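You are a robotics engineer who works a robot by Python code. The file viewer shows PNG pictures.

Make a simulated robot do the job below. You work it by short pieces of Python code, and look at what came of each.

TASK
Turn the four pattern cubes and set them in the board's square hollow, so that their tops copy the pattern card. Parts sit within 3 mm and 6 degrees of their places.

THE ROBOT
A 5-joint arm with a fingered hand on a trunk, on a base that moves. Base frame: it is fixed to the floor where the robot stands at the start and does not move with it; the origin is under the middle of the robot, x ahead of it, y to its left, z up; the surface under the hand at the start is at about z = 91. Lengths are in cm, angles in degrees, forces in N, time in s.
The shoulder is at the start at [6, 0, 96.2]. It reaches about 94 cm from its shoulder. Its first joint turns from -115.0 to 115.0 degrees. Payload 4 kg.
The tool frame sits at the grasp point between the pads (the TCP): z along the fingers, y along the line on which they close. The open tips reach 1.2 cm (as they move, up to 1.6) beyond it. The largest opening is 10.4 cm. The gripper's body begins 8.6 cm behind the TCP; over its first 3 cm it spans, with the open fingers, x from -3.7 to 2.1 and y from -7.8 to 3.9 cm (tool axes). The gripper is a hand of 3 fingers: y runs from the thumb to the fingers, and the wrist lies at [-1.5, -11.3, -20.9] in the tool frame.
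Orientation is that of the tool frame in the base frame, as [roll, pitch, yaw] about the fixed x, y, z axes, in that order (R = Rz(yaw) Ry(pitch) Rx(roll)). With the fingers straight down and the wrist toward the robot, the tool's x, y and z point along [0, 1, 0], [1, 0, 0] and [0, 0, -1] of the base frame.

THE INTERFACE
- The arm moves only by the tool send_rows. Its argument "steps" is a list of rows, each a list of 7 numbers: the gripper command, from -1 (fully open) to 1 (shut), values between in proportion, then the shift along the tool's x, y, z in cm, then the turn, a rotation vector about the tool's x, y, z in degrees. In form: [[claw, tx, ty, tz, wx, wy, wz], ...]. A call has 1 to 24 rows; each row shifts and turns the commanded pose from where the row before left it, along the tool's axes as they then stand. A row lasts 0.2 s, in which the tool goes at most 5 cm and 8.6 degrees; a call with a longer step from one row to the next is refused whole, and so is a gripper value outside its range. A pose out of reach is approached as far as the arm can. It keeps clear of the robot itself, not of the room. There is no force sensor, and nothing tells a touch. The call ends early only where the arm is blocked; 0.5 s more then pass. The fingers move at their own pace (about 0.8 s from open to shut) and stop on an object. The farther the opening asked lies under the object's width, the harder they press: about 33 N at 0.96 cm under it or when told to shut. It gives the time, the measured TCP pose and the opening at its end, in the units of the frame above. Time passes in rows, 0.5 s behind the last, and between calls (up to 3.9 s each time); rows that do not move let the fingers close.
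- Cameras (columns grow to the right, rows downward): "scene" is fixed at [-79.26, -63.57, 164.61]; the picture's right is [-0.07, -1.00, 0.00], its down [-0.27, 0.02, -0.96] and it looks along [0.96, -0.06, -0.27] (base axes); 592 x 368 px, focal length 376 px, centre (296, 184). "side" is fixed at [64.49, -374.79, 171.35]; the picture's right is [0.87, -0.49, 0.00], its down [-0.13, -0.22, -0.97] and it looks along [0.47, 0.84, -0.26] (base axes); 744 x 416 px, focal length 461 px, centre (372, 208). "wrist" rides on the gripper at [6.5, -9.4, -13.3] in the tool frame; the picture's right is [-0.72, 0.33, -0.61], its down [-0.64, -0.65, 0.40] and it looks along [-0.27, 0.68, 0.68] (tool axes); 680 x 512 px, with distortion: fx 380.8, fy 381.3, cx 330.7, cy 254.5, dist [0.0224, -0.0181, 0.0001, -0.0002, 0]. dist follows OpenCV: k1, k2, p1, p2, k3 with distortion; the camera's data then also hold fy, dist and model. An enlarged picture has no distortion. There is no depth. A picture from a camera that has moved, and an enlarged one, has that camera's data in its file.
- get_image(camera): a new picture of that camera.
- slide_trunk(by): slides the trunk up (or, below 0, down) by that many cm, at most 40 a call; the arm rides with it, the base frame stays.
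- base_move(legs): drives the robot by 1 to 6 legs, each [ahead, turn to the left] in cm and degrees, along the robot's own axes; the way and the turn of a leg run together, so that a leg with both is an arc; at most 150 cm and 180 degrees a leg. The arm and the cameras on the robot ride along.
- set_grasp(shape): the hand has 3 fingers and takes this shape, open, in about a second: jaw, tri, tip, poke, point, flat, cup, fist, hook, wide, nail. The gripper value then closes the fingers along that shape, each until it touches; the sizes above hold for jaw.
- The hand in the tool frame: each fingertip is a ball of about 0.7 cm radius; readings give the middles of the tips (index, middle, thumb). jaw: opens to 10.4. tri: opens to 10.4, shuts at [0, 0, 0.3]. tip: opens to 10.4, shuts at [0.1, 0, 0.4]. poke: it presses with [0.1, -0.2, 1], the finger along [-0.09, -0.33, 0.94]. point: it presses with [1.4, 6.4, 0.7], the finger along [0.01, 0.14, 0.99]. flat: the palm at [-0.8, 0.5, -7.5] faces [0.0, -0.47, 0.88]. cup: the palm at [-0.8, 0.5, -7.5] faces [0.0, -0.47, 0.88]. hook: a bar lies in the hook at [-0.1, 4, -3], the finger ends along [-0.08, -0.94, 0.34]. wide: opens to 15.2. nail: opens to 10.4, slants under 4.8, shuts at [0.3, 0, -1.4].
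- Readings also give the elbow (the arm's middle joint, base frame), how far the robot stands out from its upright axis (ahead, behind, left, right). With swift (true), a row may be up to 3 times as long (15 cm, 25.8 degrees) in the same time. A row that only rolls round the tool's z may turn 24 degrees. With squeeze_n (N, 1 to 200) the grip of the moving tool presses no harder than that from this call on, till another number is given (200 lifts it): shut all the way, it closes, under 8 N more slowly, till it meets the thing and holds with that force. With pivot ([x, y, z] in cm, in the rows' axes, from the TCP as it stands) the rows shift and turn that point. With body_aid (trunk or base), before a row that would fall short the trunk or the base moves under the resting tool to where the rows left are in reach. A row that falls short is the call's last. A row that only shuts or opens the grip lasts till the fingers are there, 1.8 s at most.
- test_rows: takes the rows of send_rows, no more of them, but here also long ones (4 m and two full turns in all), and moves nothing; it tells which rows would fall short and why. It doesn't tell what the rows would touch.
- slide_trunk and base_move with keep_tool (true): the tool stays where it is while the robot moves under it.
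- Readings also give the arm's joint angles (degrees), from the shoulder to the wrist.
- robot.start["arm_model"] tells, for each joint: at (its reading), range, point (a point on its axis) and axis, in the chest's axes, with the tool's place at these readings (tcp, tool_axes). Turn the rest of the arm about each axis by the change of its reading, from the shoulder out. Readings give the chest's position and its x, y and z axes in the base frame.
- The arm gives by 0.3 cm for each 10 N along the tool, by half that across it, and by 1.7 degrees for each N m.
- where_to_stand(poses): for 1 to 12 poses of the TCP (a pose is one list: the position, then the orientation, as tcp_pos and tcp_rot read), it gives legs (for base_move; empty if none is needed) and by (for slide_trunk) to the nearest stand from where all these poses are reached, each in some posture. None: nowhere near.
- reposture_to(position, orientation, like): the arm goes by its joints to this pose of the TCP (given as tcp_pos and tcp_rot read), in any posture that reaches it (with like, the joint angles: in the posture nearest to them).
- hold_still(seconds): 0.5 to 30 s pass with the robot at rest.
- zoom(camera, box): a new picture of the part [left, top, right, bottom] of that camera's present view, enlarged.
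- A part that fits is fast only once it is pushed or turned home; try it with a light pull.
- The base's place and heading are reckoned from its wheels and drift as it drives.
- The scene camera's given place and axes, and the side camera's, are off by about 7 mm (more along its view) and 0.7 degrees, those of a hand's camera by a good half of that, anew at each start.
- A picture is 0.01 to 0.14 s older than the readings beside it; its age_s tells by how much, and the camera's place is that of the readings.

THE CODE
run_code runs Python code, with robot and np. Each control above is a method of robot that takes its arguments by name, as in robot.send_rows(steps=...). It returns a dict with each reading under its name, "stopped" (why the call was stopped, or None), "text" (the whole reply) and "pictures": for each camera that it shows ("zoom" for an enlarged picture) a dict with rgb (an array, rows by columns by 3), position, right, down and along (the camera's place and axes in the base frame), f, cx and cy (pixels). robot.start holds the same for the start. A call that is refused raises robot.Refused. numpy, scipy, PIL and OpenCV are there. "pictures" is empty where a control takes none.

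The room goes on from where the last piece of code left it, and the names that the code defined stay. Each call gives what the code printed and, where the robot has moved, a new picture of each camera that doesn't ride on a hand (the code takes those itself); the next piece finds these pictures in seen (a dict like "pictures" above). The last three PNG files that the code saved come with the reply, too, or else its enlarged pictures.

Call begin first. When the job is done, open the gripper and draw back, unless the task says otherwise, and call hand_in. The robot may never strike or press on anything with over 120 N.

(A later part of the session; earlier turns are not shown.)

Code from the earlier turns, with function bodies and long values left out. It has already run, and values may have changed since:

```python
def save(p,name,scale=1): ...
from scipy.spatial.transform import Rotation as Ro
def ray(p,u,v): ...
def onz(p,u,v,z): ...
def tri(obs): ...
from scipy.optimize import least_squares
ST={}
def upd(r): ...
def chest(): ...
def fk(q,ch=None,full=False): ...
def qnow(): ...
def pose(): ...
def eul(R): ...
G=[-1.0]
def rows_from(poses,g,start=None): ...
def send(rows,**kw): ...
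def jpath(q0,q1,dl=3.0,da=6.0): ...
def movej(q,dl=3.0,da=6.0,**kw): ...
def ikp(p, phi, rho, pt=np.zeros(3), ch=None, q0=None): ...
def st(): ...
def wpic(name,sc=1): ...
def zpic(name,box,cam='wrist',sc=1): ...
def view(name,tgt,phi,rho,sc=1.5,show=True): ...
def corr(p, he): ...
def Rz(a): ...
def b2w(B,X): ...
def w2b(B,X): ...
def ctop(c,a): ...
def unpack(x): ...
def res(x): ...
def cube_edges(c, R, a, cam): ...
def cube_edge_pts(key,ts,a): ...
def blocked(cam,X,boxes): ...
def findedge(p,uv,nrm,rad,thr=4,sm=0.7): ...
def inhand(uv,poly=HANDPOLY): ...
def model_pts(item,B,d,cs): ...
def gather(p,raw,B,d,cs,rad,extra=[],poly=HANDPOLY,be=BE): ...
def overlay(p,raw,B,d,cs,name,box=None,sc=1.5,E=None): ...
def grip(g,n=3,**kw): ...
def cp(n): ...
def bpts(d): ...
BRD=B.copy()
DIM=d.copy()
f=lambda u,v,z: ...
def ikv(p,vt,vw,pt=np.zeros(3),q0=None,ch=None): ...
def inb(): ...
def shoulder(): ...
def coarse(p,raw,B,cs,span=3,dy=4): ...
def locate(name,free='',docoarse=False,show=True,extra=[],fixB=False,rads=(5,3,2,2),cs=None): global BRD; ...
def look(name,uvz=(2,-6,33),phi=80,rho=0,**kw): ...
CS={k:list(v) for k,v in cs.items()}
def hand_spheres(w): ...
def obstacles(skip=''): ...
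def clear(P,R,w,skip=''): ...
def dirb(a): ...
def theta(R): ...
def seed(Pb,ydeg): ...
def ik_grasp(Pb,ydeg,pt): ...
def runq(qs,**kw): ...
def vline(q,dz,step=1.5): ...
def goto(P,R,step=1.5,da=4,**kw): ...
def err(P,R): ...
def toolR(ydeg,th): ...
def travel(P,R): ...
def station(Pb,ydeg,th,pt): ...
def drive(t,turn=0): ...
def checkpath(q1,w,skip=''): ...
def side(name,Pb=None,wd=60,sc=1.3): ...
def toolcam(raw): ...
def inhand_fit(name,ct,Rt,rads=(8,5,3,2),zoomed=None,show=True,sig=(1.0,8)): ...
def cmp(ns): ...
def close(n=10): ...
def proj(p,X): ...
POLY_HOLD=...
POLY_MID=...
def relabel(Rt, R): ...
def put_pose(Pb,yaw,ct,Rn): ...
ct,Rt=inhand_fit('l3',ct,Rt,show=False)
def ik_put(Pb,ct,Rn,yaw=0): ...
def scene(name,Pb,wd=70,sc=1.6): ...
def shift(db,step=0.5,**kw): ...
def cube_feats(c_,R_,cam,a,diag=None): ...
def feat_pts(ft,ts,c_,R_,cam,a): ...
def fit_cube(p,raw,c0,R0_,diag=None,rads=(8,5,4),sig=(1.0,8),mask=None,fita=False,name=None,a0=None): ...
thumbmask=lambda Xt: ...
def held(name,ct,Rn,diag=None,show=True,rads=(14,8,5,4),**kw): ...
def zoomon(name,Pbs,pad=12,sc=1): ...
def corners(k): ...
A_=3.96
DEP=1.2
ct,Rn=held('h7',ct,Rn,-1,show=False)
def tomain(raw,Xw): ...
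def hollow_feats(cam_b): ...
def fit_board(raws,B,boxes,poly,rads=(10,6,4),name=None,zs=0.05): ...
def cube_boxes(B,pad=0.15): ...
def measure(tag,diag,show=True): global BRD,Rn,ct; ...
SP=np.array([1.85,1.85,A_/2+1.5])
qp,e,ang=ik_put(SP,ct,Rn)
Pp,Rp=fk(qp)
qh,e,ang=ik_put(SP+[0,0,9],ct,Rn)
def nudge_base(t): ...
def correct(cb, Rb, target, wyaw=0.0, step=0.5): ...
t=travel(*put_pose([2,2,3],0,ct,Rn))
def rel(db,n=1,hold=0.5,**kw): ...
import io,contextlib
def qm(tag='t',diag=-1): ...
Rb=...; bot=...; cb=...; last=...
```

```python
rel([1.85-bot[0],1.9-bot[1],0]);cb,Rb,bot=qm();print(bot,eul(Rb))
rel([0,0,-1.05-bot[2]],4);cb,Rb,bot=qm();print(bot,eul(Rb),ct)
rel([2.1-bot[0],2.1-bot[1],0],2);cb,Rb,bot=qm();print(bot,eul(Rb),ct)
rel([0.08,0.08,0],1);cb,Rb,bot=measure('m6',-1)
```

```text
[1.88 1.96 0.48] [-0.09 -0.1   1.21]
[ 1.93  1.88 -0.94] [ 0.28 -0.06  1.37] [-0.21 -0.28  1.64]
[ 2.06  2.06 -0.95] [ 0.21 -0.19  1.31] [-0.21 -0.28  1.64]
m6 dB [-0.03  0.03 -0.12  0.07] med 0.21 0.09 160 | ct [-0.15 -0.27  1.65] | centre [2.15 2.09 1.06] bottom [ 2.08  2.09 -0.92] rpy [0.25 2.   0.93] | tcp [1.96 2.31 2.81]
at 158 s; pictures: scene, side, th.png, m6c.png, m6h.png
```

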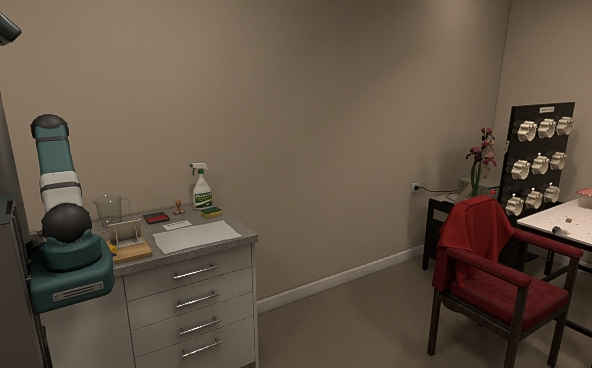

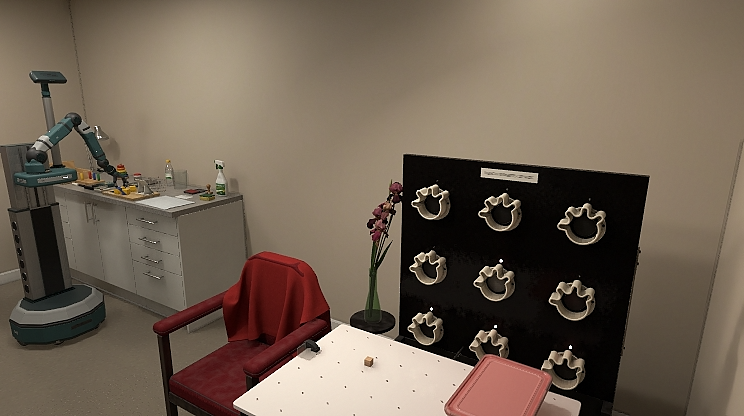

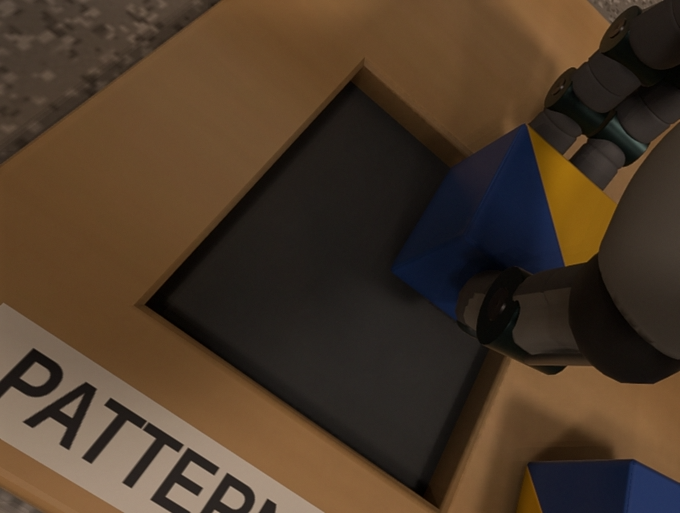

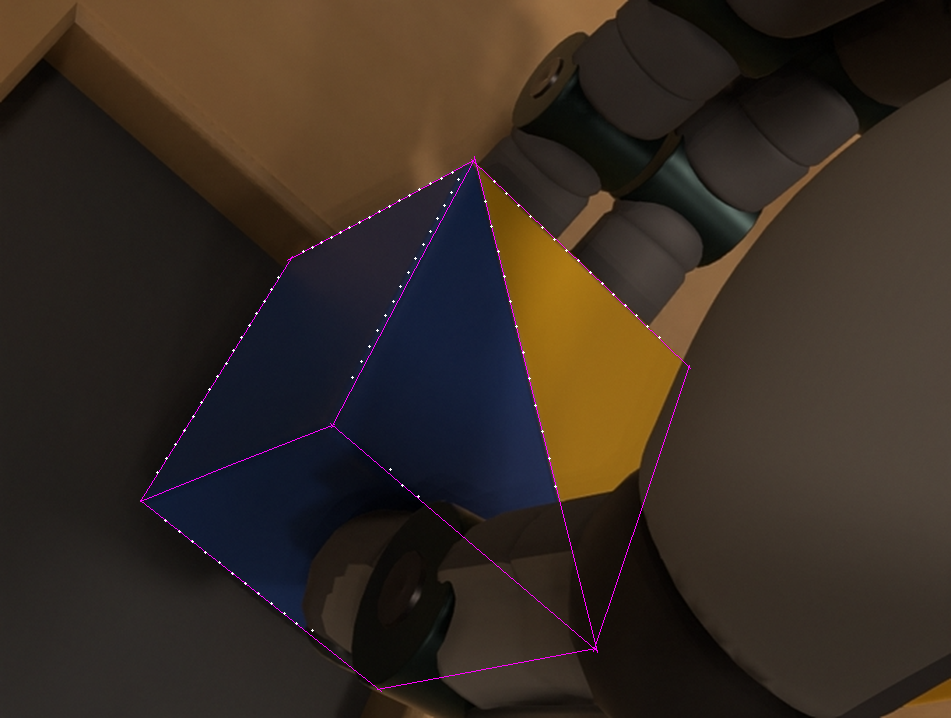

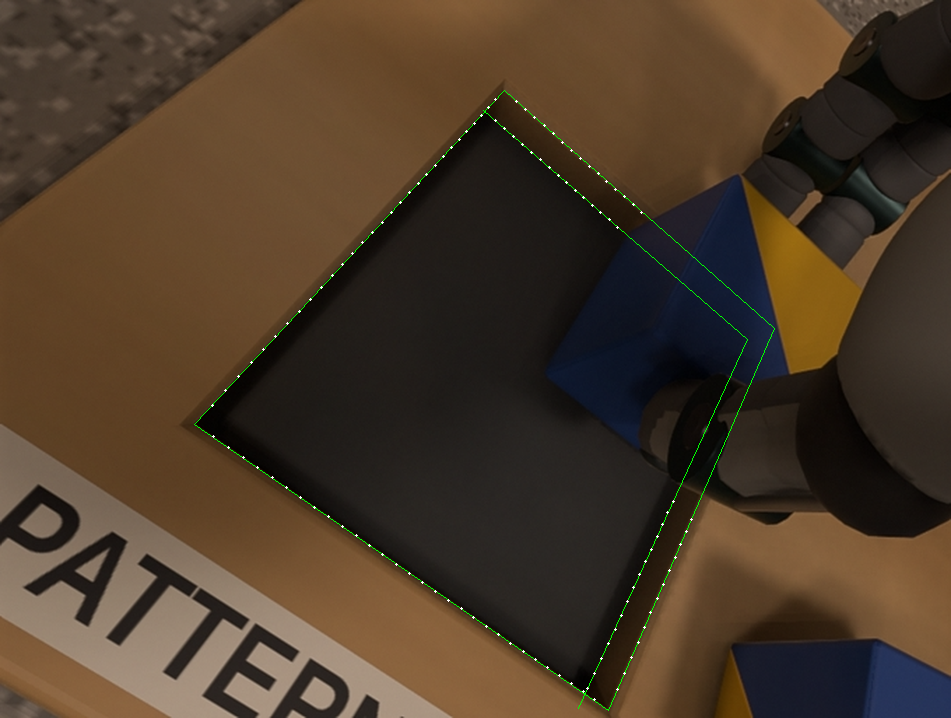

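```python
rel([0,0.05,-0.28],2);cb,Rb,bot=qm();print(bot,eul(Rb),ct)
grip(0.05,2);robot.hold_still(seconds=0.5);st()
cb,Rb,bot=measure('m7',-1)
CS['D']=[cb[0],cb[1],eul(Rb)[2],-DEP]
rel([0,0,3],4,0);rel([0,-3,10],5,0);st()
```

```text
[ 2.12  2.15 -1.17] [-0.19  1.15 -0.08] [-0.14 -0.31  1.65]
t 160.1 tcp [62.86, 21.62, 95.65] [179.1, 1.4, 123.0] q [-89.4  43.8 115.7 -17.6  -2.1] w 4.98 chest [14.7, -2.67, 126.34] base [14.44, -2.55, -58.1]
m7 dB [-0.08 -0.04  0.07 -0.08] med 0.19 0.09 156 | ct [-0.08 -0.39  1.68] | centre [2.14 2.17 0.71] bottom [ 2.13  2.14 -1.27] rpy [-0.64  0.16 -0.19] | tcp [1.94 2.51 2.38]
t 163.2 tcp [60.44, 19.85, 108.49] [178.8, 1.4, 123.1] q [-89.2  21.9 124.3  -4.5  -2.3] w 4.98 chest [14.7, -2.67, 126.34] base [14.44, -2.55, -58.1]
at 163 s; pictures: scene, side, th.png, m7c.png, m7h.png
```

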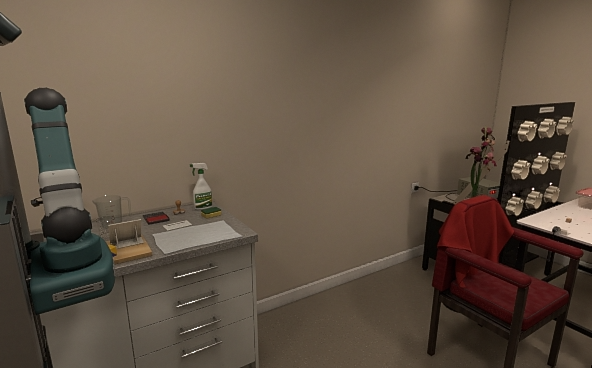

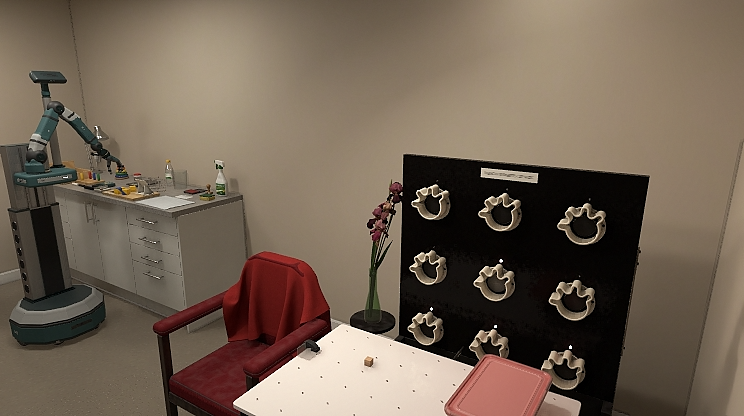

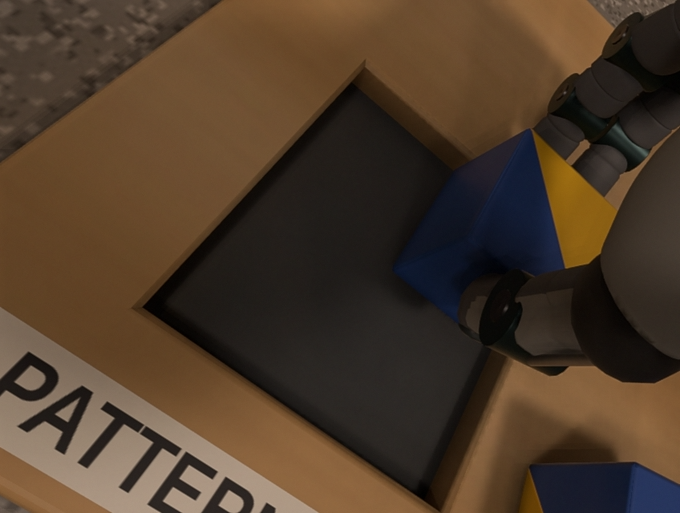

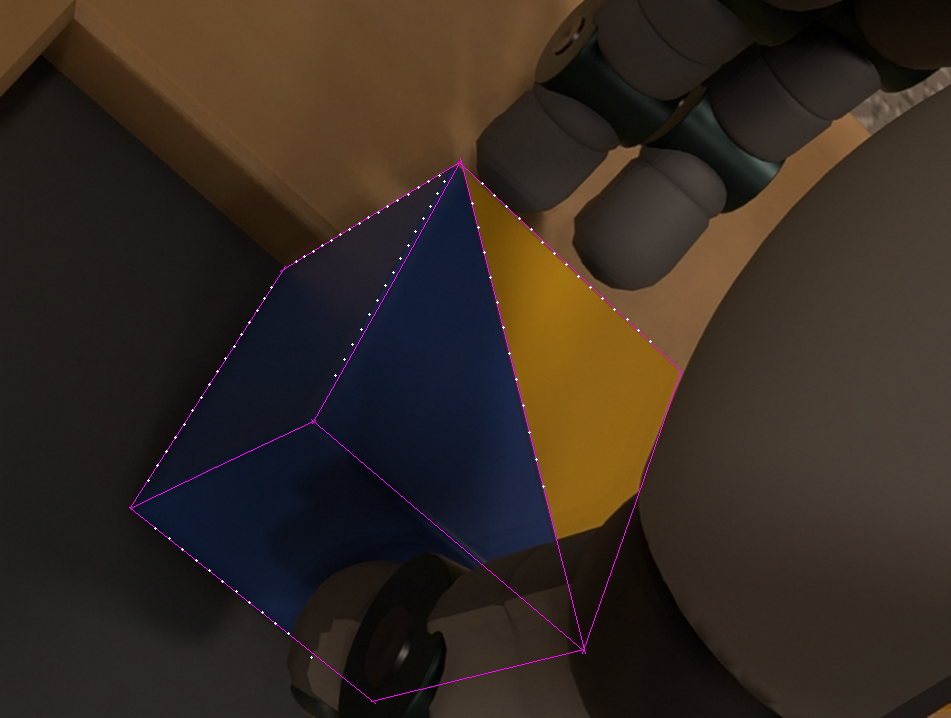

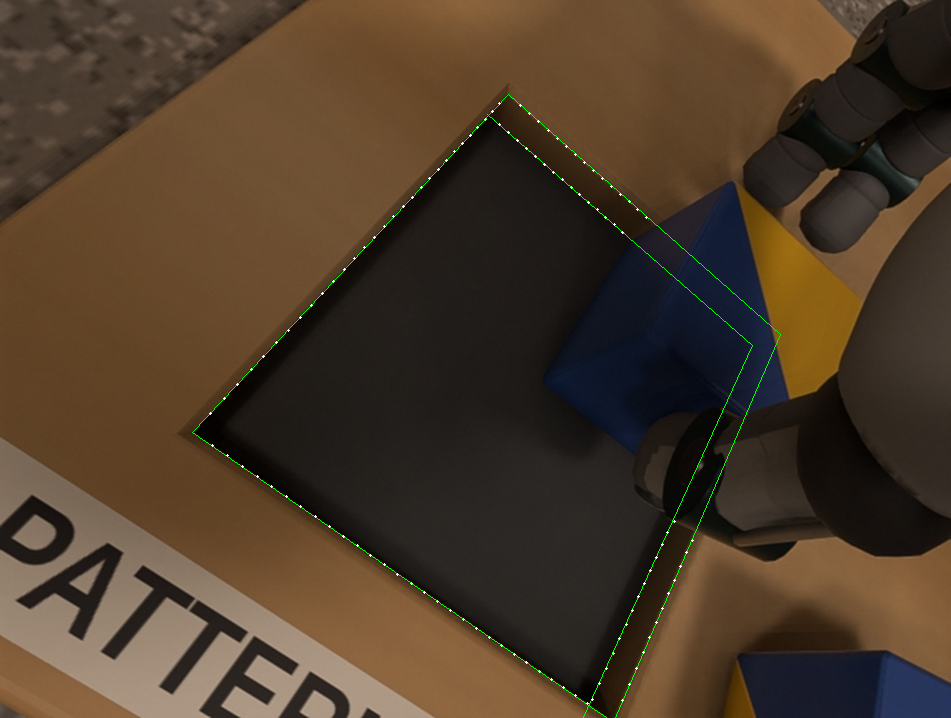

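```python
DIM[1]=3.92;HANDPOLY=POLY_MID
look('l9',(8,-6,33),78,0,free='ABC');inb()
PTG=np.array([-0.2,-0.25,0.85])
c=CS['C'];print(station([c[0],c[1],A_/2],c[2],46,PTG))
qg,e=ik_grasp([c[0],c[1],A_/2],c[2],PTG);Pg,Rg=fk(qg);print(qg,e,'theta',theta(Rg),clear(Pg,Rg,5.5,'C'))
```

```text
l9 B [ 59.67  22.15  93.21 -59.4 ] dB [-0.04  0.13 -0.07  0.13] dv [ 0.01 -0.   -0.01  0.08 -0.15  0.04] med 0.17 n 217 {'A': [8.12, -3.74, 9.49], 'B': [10.11, 6.52, -27.22], 'C': [16.37, -2.55, 27.31]}
base in board [ -1.77 -51.51] heading 1.3 shoulder [  4.46 -51.2   33.13] tcp [14.75 -4.91 17.1 ]
(np.float64(-0.2873507958069661), np.float64(30.508217035441934))
[-69.8   51.   132.46 -60.19  60.41] 4.823170120083691e-14 theta 46.647342213621435 {'A': (1.85, 'thumb'), 'board': (0.88, 'middle'), 'counter': (2.88, 'middle'), 'card': (3.45, 'index')}
at 165 s; pictures: scene, side, l9.png
```

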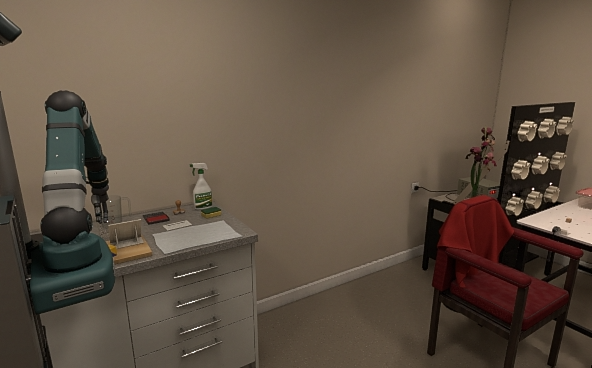

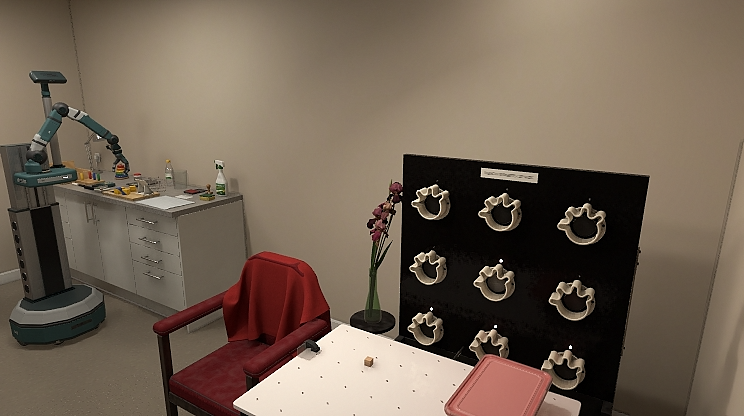

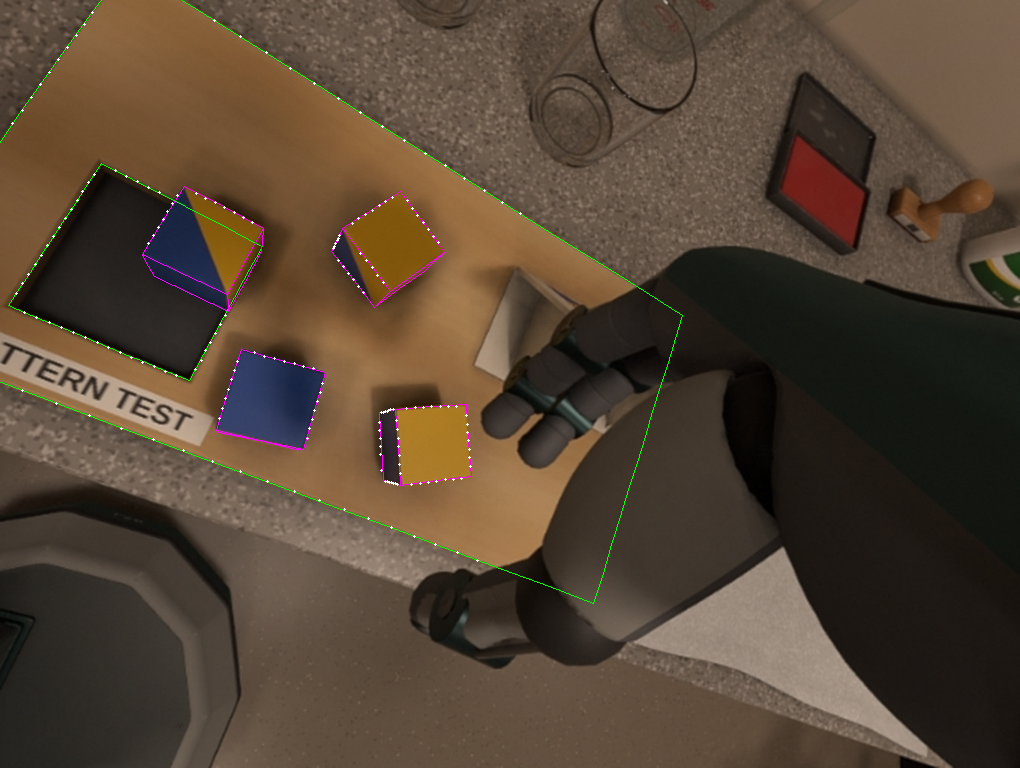

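```python
def approach(k,ydeg,pt,g=-0.08,hover=14,diag=None):
    global Pg,Rg,ct,Rt
    c=CS[k];grip(g,1);w=5.2*(1-g)
    qg,e=ik_grasp([c[0],c[1],A_/2],ydeg,pt);Pg,Rg=fk(qg);cl=clear(Pg,Rg,w,k);print('grasp',qg,round(e,3),'theta',round(theta(Rg),1),cl)
    qh,e2=ik_grasp([c[0],c[1],A_/2+hover],ydeg,pt);cp_=checkpath(qh,w);print('hover',qh,round(e2,3),cp_)
    assert e<0.05 and e2<0.05 and min([v[0] for v in cl.values()]+[9])>0.4 and min([v[0] for v in cp_.values()]+[9])>1.0
    for dz in(2,4,7,10): assert min([v[0] for v in clear(Pg+[0,0,dz],Rg,w,k).values()]+[9])>0.4
    r=movej(qh);assert not r['stopped']
    r=goto(Pg+[0,0,3.5],Rg);assert not r['stopped'];upd(robot.hold_still(seconds=0.5));print(err(Pg+[0,0,3.5],Rg))
    P_,R_=pose();r=goto(Pg,R_,step=0.7);print(err(Pg,Rg))
    P_,R_=pose()
    ct,Rt=held('ga',R_.T@(b2w(BRD,[c[0],c[1],A_/2])-P_),R_.T@Rz(BRD[3]+c[2]),diag,rads=(20,10,5,4))
approach('C',27.5,PTG)
close(12);ct,Rt=held('gb',ct,Rt,show=False)
rel([0,0,2],5);ct,Rt=held('gc',ct,Rt);st()
```

```text
grasp [-69.8   50.77 132.47 -59.71  60.07] 0.0 theta 46.3 {'A': (1.8, 'thumb'), 'board': (0.89, 'middle'), 'counter': (2.89, 'middle'), 'card': (3.39, 'index')}
hover [-69.8   22.79 140.49 -39.74  60.06] 0.0 {'card': (2.4, 'index')}
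(array([-0.04,  0.  , -0.12]), array([-0.02, -0.09,  0.02]))
(array([-0.07, -0.04,  0.18]), array([-0.02, -0.09,  0.02]))
ga in tool [-0.26 -0.14  0.98] turn [ 0.59  0.3  -0.88] | board [16.37 -2.49  2.03] [ 0.29 -0.23 28.35] med 0.17 96
closed 3.45 3.53 [[0.6, 2.41, 0.34], [-1.06, 2.56, 0.26], [0.04, -2.6, 0.35]]
gb in tool [-0.28 -0.13  0.94] turn [-0.04 -0.04 -0.  ] | board [16.41 -2.5   2.02] [ 0.26 -0.26 28.32] med 0.17 95
gc in tool [-0.27 -0.13  0.93] turn [-0.37 -0.68  0.4 ] | board [16.51 -2.3   4.06] [-0.42 -0.15 27.84] med 0.2 93
t 178.1 tcp [65.95, 6.29, 98.1] [-180.0, -46.2, 58.2] q [-69.7  46.8 133.9 -57.2  60. ] w 3.53 chest [14.7, -2.67, 126.34] base [14.44, -2.55, -58.1]
at 178 s; pictures: scene, side, ga.png, gb.png, gc.png
```

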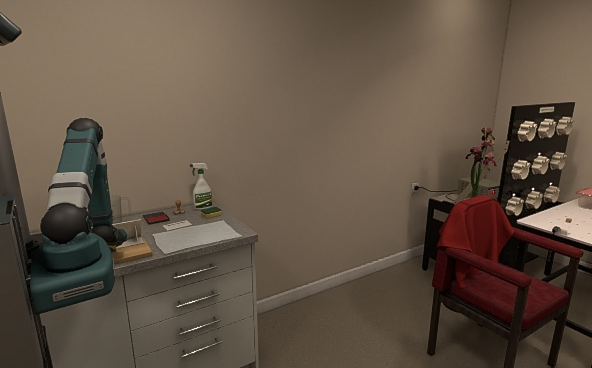

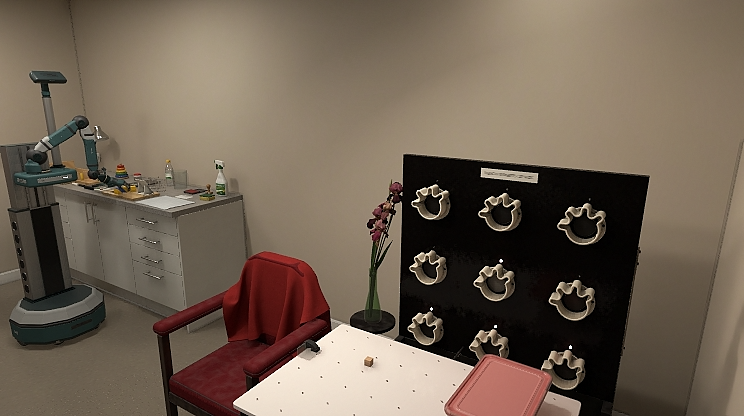

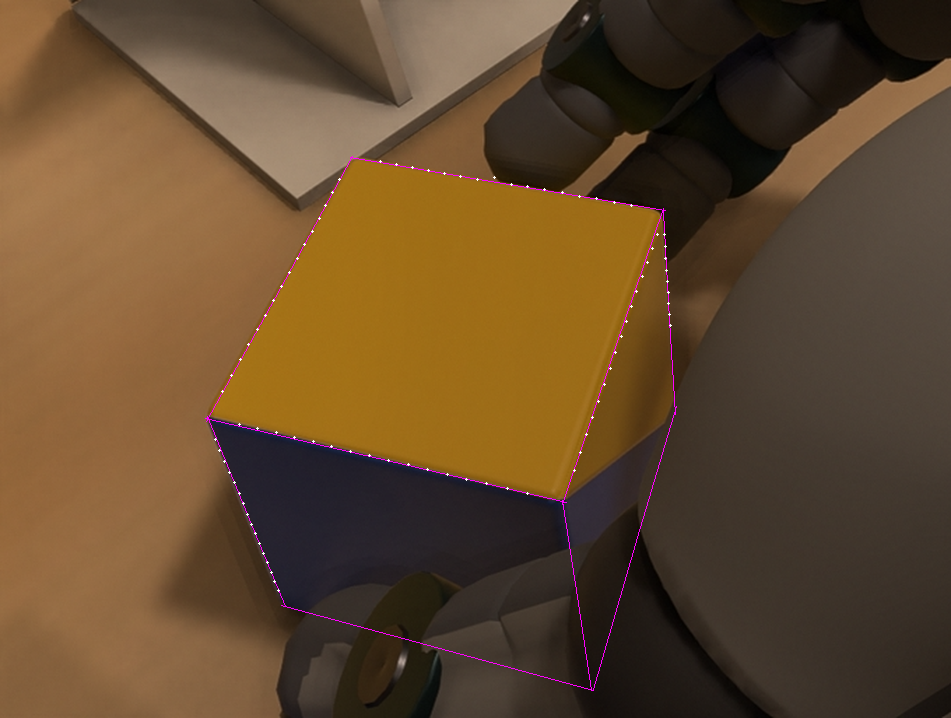

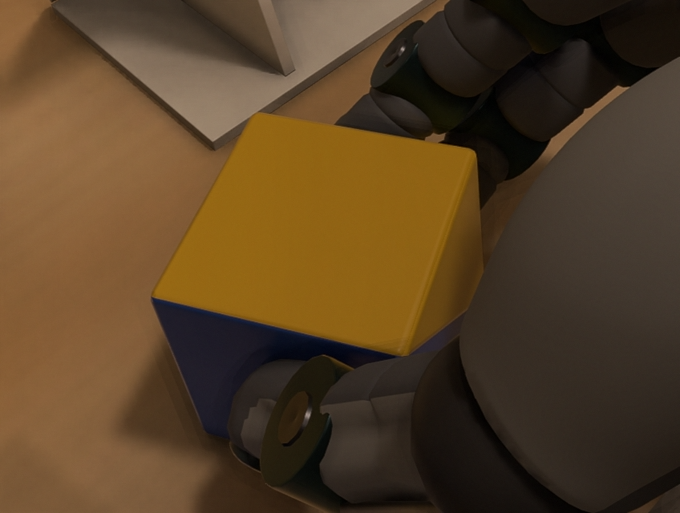

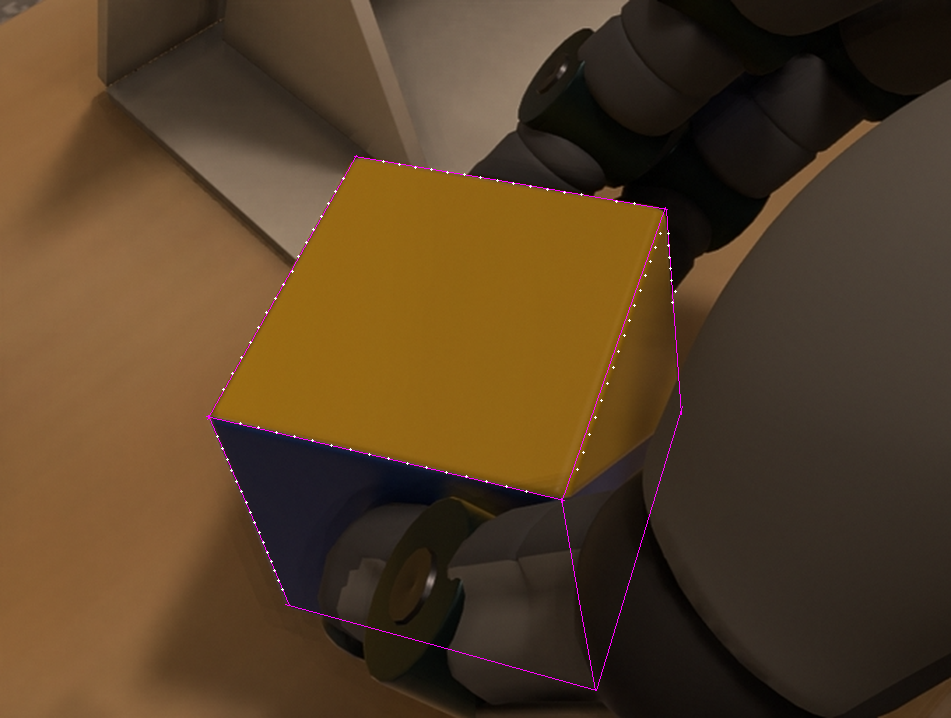

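```python
CS.pop('C')
rel([0,0,15],10,0)
Rn=np.stack([-Rt[:,2],Rt[:,0],-Rt[:,1]],1)
print('A station',station([CS['A'][0],CS['A'][1],A_/2],90+CS['A'][2],-42,PTG))
SP=[22,-4.7,A_/2];t,_=travel(*put_pose(SP,0,ct,Rn));print(t)
q,e=ikp(b2w(BRD,[14,-8,22]),60,0);print(q,checkpath(q,4));movej(q)
drive(t);HANDPOLY=POLY_HOLD
look('l10',(4,-8,35),78,0,docoarse=True,show=False);inb()
ct,Rn=held('gd',ct,Rn,show=False)
def hover_put(SP,yaw=0,w=5.3):
    global Pp,Rp,ct,Rn
    qp,e,ang=ik_put(SP,ct,Rn,yaw);Pp,Rp=fk(qp);cl=clear(Pp,Rp,w);print('put',qp,round(e,3),ang,'theta',round(theta(Rp),1),cl)
    qh,e2,ang=ik_put(np.add(SP,[0,0,15]),ct,Rn,yaw);cp_=checkpath(qh,4);print('hover',qh,round(e2,3),cp_)
    assert e<0.05 and e2<0.05 and min([v[0] for v in cl.values()]+[9])>0.4 and min([v[0] for v in cp_.values()]+[9])>1.0
    r=movej(qh,da=5);assert not r['stopped']
    r=goto(Pp+[0,0,2],Rp);upd(robot.hold_still(seconds=0.5));print(err(Pp+[0,0,2],Rp))
    ct,Rn=held('pa',ct,Rn)
hover_put(SP)
_=scene('sc',np.add(SP,[-4,0,3]))
```

```text
A station (np.float64(-29.926035406165237), np.float64(41.37878546615964))
-29.4711626313729
[-74.11   6.67 127.99  15.34   0.  ] {}
base in board [-30.26 -51.93] heading 1.6 shoulder [-24.56 -52.06  33.22] tcp [-14.97  -8.85  22.02]
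l10 B [ 59.55  22.21  93.22 -59.17] dB [-0.12  0.06  0.01  0.22] dv [ 0.   -0.   -0.   -0.07 -0.   -0.03] med 0.17 n 195 {}
base in board [-30.34 -51.74] heading 1.37 shoulder [-24.59 -51.99  33.17] tcp [ 10.9  -10.27  19.02]
gd in tool [-0.21 -0.19  0.94] turn [ 0.99  0.35 -0.38] | board [ 10.67 -10.83  18.26] [-34.34  38.62 -64.27] med 0.09 91
put [-46.48  55.84  99.61 -31.11 -56.82] 0.0 [-0.  -0.  -0.4] theta -43.7 {'board': (1.13, 'index'), 'counter': (3.13, 'index'), 'card': (1.7, 'index')}
hover [-46.48  35.89 104.74 -16.28 -56.82] 0.0 {}
(array([-0.21,  0.02,  0.01]), array([ 0.  , -0.08,  0.  ]))
pa in tool [-0.2  -0.2   0.93] turn [ 0.04  0.22 -0.04] | board [21.78 -4.68  3.98] [-0.06  0.14 -0.38] med 0.15 97
at 195 s; pictures: scene, side, gd.png, pa.png, sc.png
```

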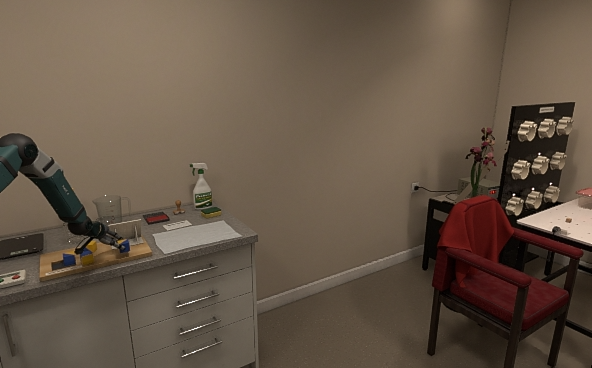

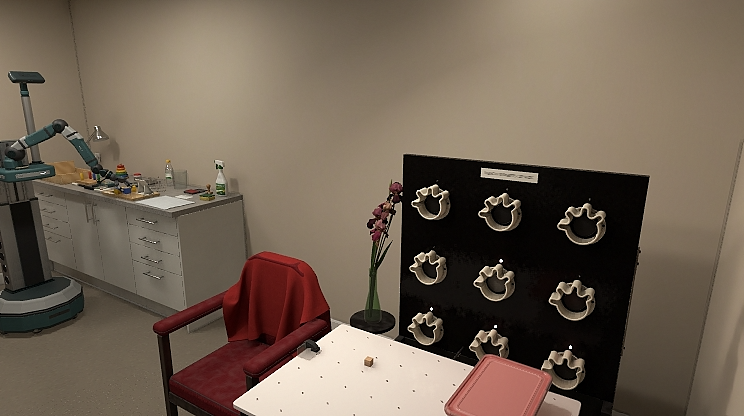

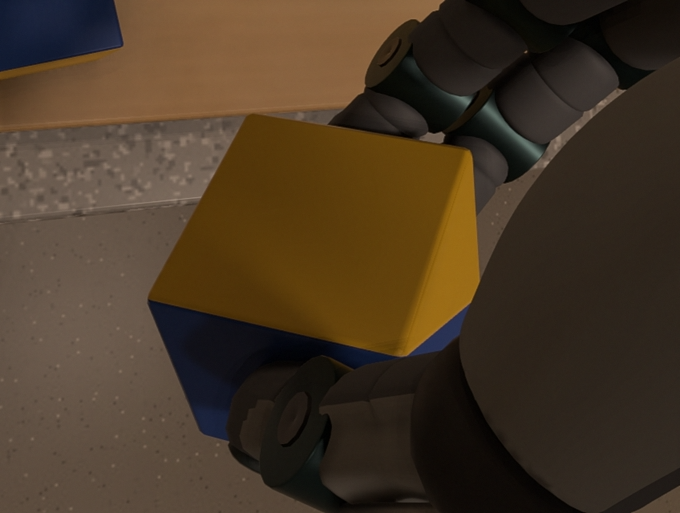

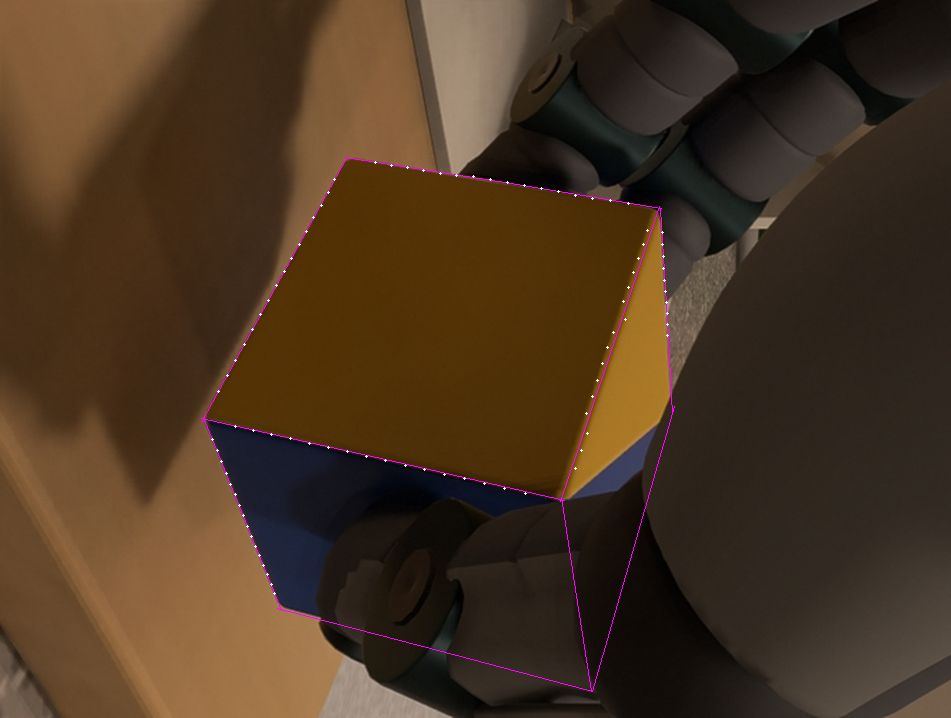

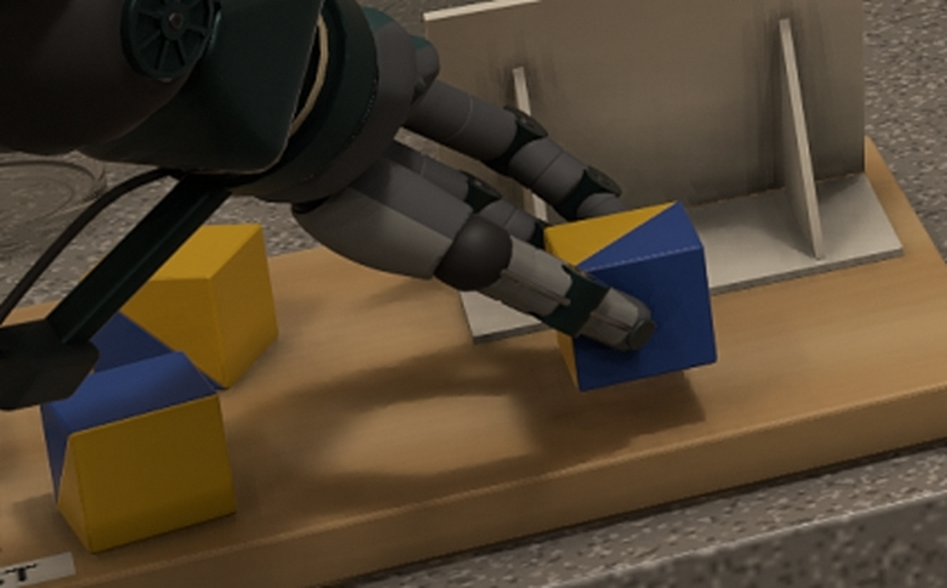

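```python
def setdown(k,g=-0.02):
    P_,R_=pose();cw=w2b(BRD,P_+R_@ct)
    rel([0,0,-(cw[2]-A_/2)-0.03],5);c2,R2=held('pb',ct,Rn,show=False)
    grip(g,2);c2,R2=held('pc',c2,R2,show=False)
    P_,R_=pose();cw=w2b(BRD,P_+R_@c2);aw=eul(Rz(BRD[3]).T@R_@R2);CS[k]=[cw[0],cw[1],aw[2]]
    rel([0,0,5],5,0)
setdown('C');shift([0,-1,12],2)
HANDPOLY=POLY_MID
look('l11',(8,-8,33),76,0,free='AC');inb()
c=CS['A'];qg,e=ik_grasp([c[0],c[1],A_/2],90+c[2],PTG);Pg,Rg=fk(qg);print(qg,e,'theta',theta(Rg),clear(Pg,Rg,5.5,'A'))
```

```text
pb in tool [-0.15 -0.28  0.85] turn [1.01 1.49 0.13] | board [21.78 -5.01  2.15] [-0.72  1.64 -1.16] med 0.33 96
pc in tool [-0.09 -0.29  0.93] turn [-0.2  -1.57 -0.18] | board [21.86 -4.99  2.14] [-0.67  0.06 -0.92] med 0.2 93
l11 B [ 59.7   22.21  93.21 -59.15] dB [ 0.15  0.   -0.01  0.03] dv [ 0.   -0.   -0.01 -0.06 -0.13 -0.01] med 0.13 n 173 {'A': [8.08, -3.73, 9.02], 'C': [21.8, -4.86, 0.12]}
base in board [-30.43 -51.85] heading 1.35 shoulder [-24.69 -52.1   33.18] tcp [ 15.23 -10.41  16.83]
[-57.14  49.18 114.8  -36.29 -54.41] 2.316337126910306e-14 theta -40.069683648180074 {'B': (3.2, 'middle'), 'D': (0.26, 'index'), 'board': (1.06, 'index'), 'counter': (3.06, 'index')}
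at 205 s; pictures: scene, side, pb.png, pc.png, l11.png
```

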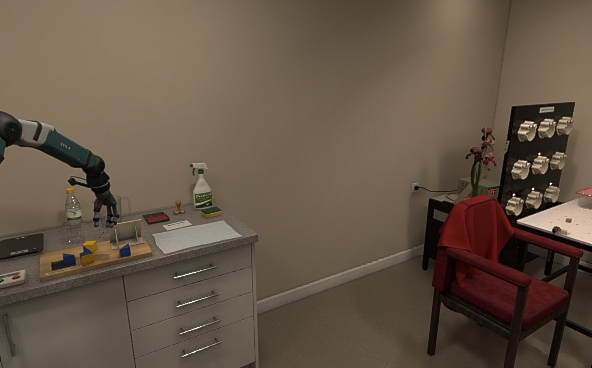

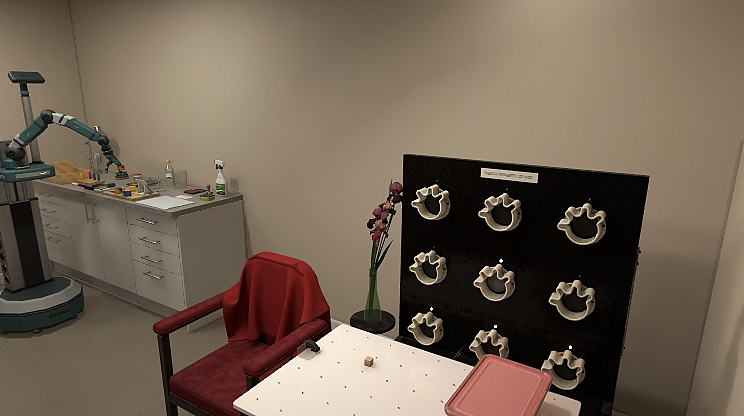

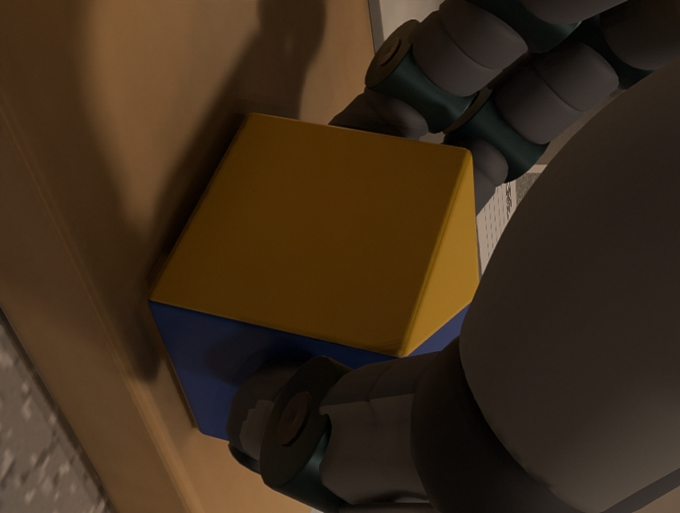

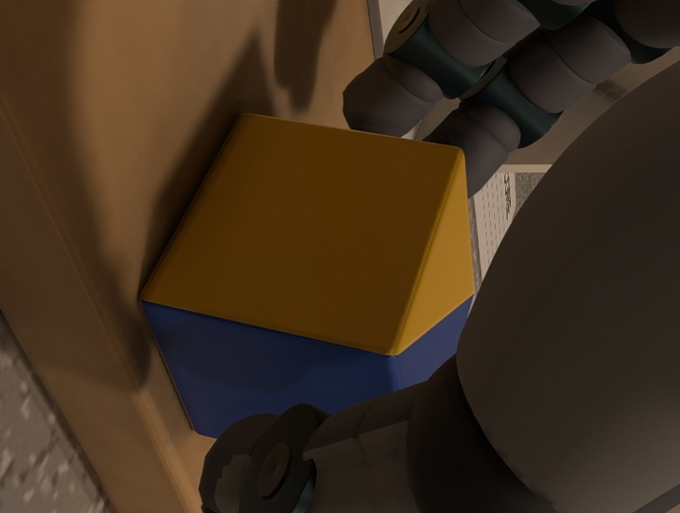

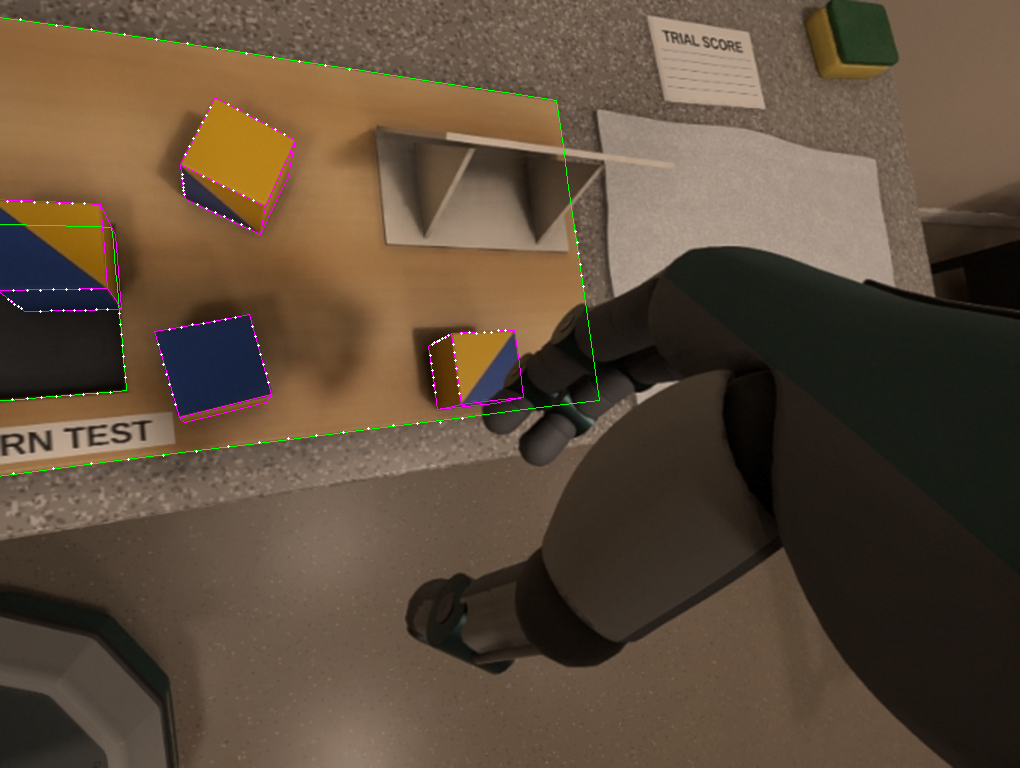

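```python
PTA=PTG-Rg.T@Rz(BRD[3])@np.array([0.3,0,0.4]);print(PTA)
c=CS['A'];grip(0.0,1)
qg,e=ik_grasp([c[0],c[1],A_/2],90+c[2],PTA);Pg,Rg=fk(qg);print(qg,e,'theta',theta(Rg),clear(Pg,Rg,5.2,'A'))
qh,e2=ik_grasp([c[0],c[1],A_/2+13],90+c[2],PTA);print(checkpath(qh,5.2))
movej(qh);goto(Pg+[0,0,4],Rg);upd(robot.hold_still(seconds=0.5));print(err(Pg+[0,0,4],Rg))
P_,R_=pose();goto(Pg+[0,0,1.2],R_,step=0.7);upd(robot.hold_still(seconds=0.5));print(err(Pg+[0,0,1.2],Rg))
P_,R_=pose();wpic('ga0',1.5)
ct,Rt=held('ga',R_.T@(b2w(BRD,[c[0],c[1],A_/2])-P_),R_.T@Rz(BRD[3]+c[2]),rads=(20,10,5,4),show=False)
_=scene('sc',[3,-2,4],50);_=side('sd',[6,-2,3],34)
```

```text
[ 0.28 -0.2   0.97]
[-56.92  48.73 114.84 -36.13 -54.77] 3.5926916988351526e-14 theta -40.4418916666743 {'B': (3.21, 'middle'), 'D': (0.73, 'index'), 'board': (1.46, 'index'), 'counter': (3.46, 'index')}
{}
(array([-0.12, -0.02, -0.05]), array([-0.02,  0.14,  0.03]))
(array([0.09, 0.11, 0.06]), array([-0.02,  0.14,  0.03]))
ga in tool [ 1.04 -0.44  1.97] turn [-0.15  0.04  0.33] | board [ 8.28 -3.83  1.99] [0.33 0.04 8.87] med 0.28 96
at 212 s; pictures: scene, side, ga.png, sc.png, sd.png
```

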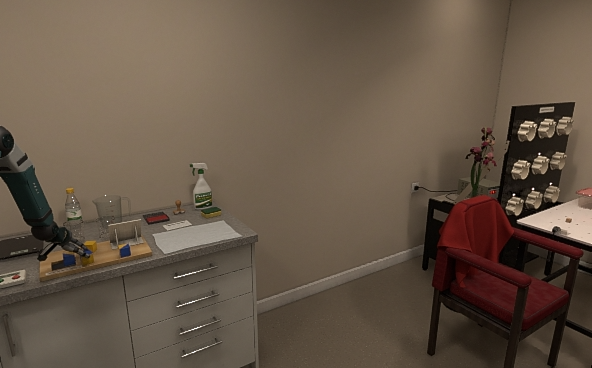

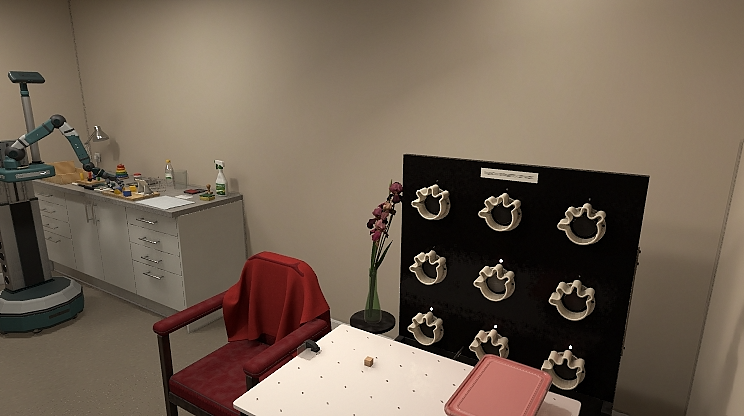

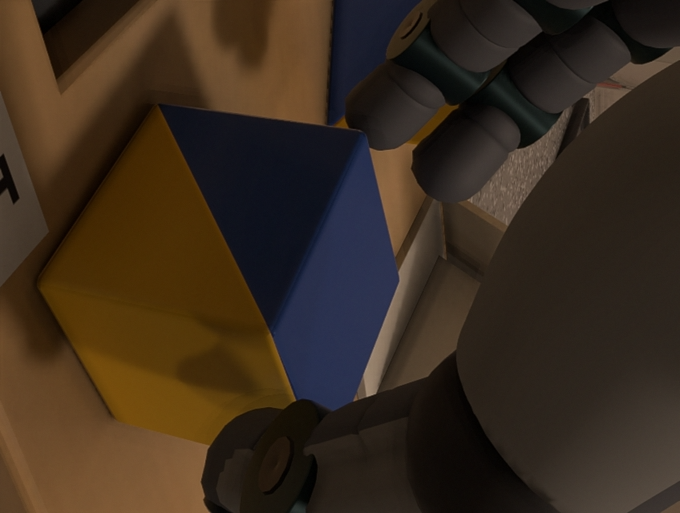

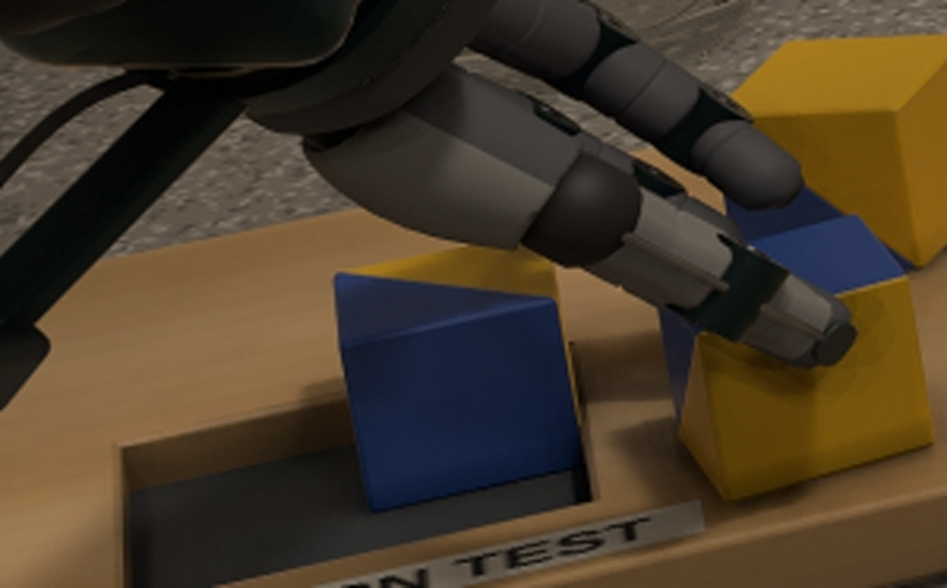

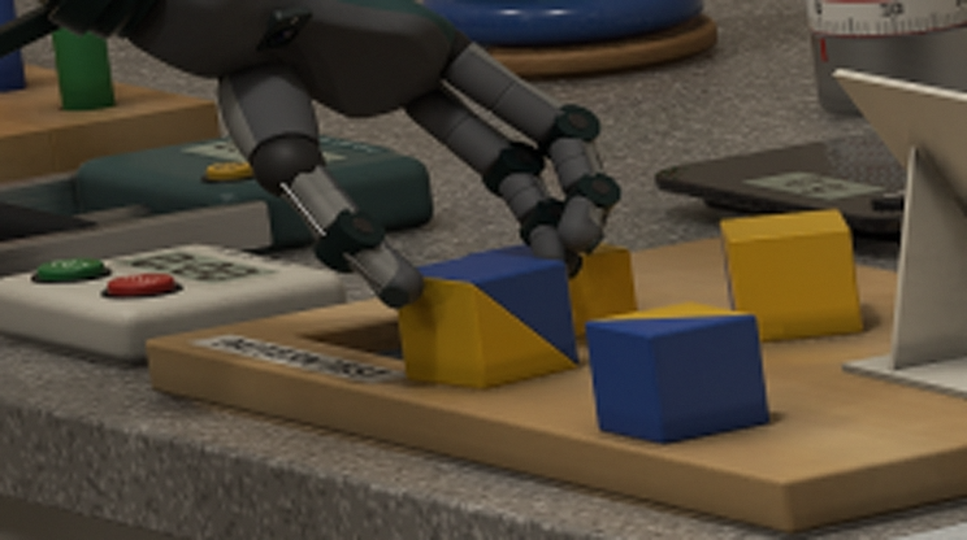

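```python
P_,R_=pose();dw=R_@(ct-PTA);db=dw@Rz(BRD[3]);print(db)
rel(db,4);ct,Rt=held('ga',PTA,Rt,diag=None,show=False)
close(12);ct,Rt=held('gb',ct,Rt,show=False)
rel([0,0,2],5);ct,Rt=held('gc',ct,Rt);st()
CA=CS.pop('A')
# tumble the other way: the left face comes up
Rn=np.stack([-Rt[:,2],Rt[:,1],Rt[:,0]],1);print(np.linalg.det(Rn))
Rn=np.stack([Rt[:,1],-Rt[:,2],-Rt[:,0]],1)*[1,-1,1];print(np.linalg.det(Rn))
for sp in[(8.5,-3.5),(10,-3.5),(11.5,-3.0)]:
    qp,e,ang=ik_put([*sp,A_/2],ct,Rn,10);Pp,Rp=fk(qp);print(sp,qp,round(e,3),ang,theta(Rp),clear(Pp,Rp,5.3))
_=scene('sc',[3,-2,4],50)
```

```text
[ 0.11 -0.22 -1.25]
ga in tool [ 0.34 -0.08  0.89] turn [-0.83  0.85 -0.59] | board [ 8.17 -3.85  1.92] [0.43 0.69 9.63] med 0.28 100
closed 3.49 3.4 [[0.65, 2.25, 0.41], [-1.11, 2.4, 0.43], [-0.04, -2.61, 0.32]]
gb in tool [ 0.35 -0.21  0.84] turn [ 1.01 -0.36 -0.51] | board [ 8.14 -3.99  1.97] [-0.6   0.35  9.42] med 0.43 93
gc in tool [ 0.38 -0.24  0.84] turn [ 0.24 -0.64  1.09] | board [ 8.07 -4.    3.81] [-0.07 -0.3   8.34] med 0.29 82
t 220.1 tcp [60.43, 13.58, 97.9] [-179.9, 40.5, 129.7] q [-56.7  45.9 116.  -34.4 -55. ] w 3.32 chest [-0.89, 21.77, 126.39] base [-0.42, 21.75, -57.8]
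0.9999999999999999
-0.9999999999999999
Traceback (most recent call last):
  File "code43", line 11, in <module>
    qp,e,ang=ik_put([*sp,A_/2],ct,Rn,10);Pp,Rp=fk(qp);print(sp,qp,round(e,3),ang,theta(Rp),clear(Pp,Rp,5.3))
             ~~~~~~^^^^^^^^^^^^^^^^^^^^^
  File "code26", line 6, in ik_put
    return q,e,eul(Rz(BRD[3]).T@R@Rn)
               ~~~^^^^^^^^^^^^^^^^^^^
  File "code3", line 29, in eul
    def eul(R): return Ro.from_matrix(R).as_euler('xyz',degrees=True)
                       ~~~~~~~~~~~~~~^^^
ValueError: Non-positive determinant (left-handed or null coordinate frame) in rotation matrix 0: [[ 0.99  0.1   0.  ]
 [ 0.1  -0.99  0.  ]
 [-0.    0.    1.  ]].
at 220 s; pictures: scene, side, ga.png, gb.png, gc.png
```

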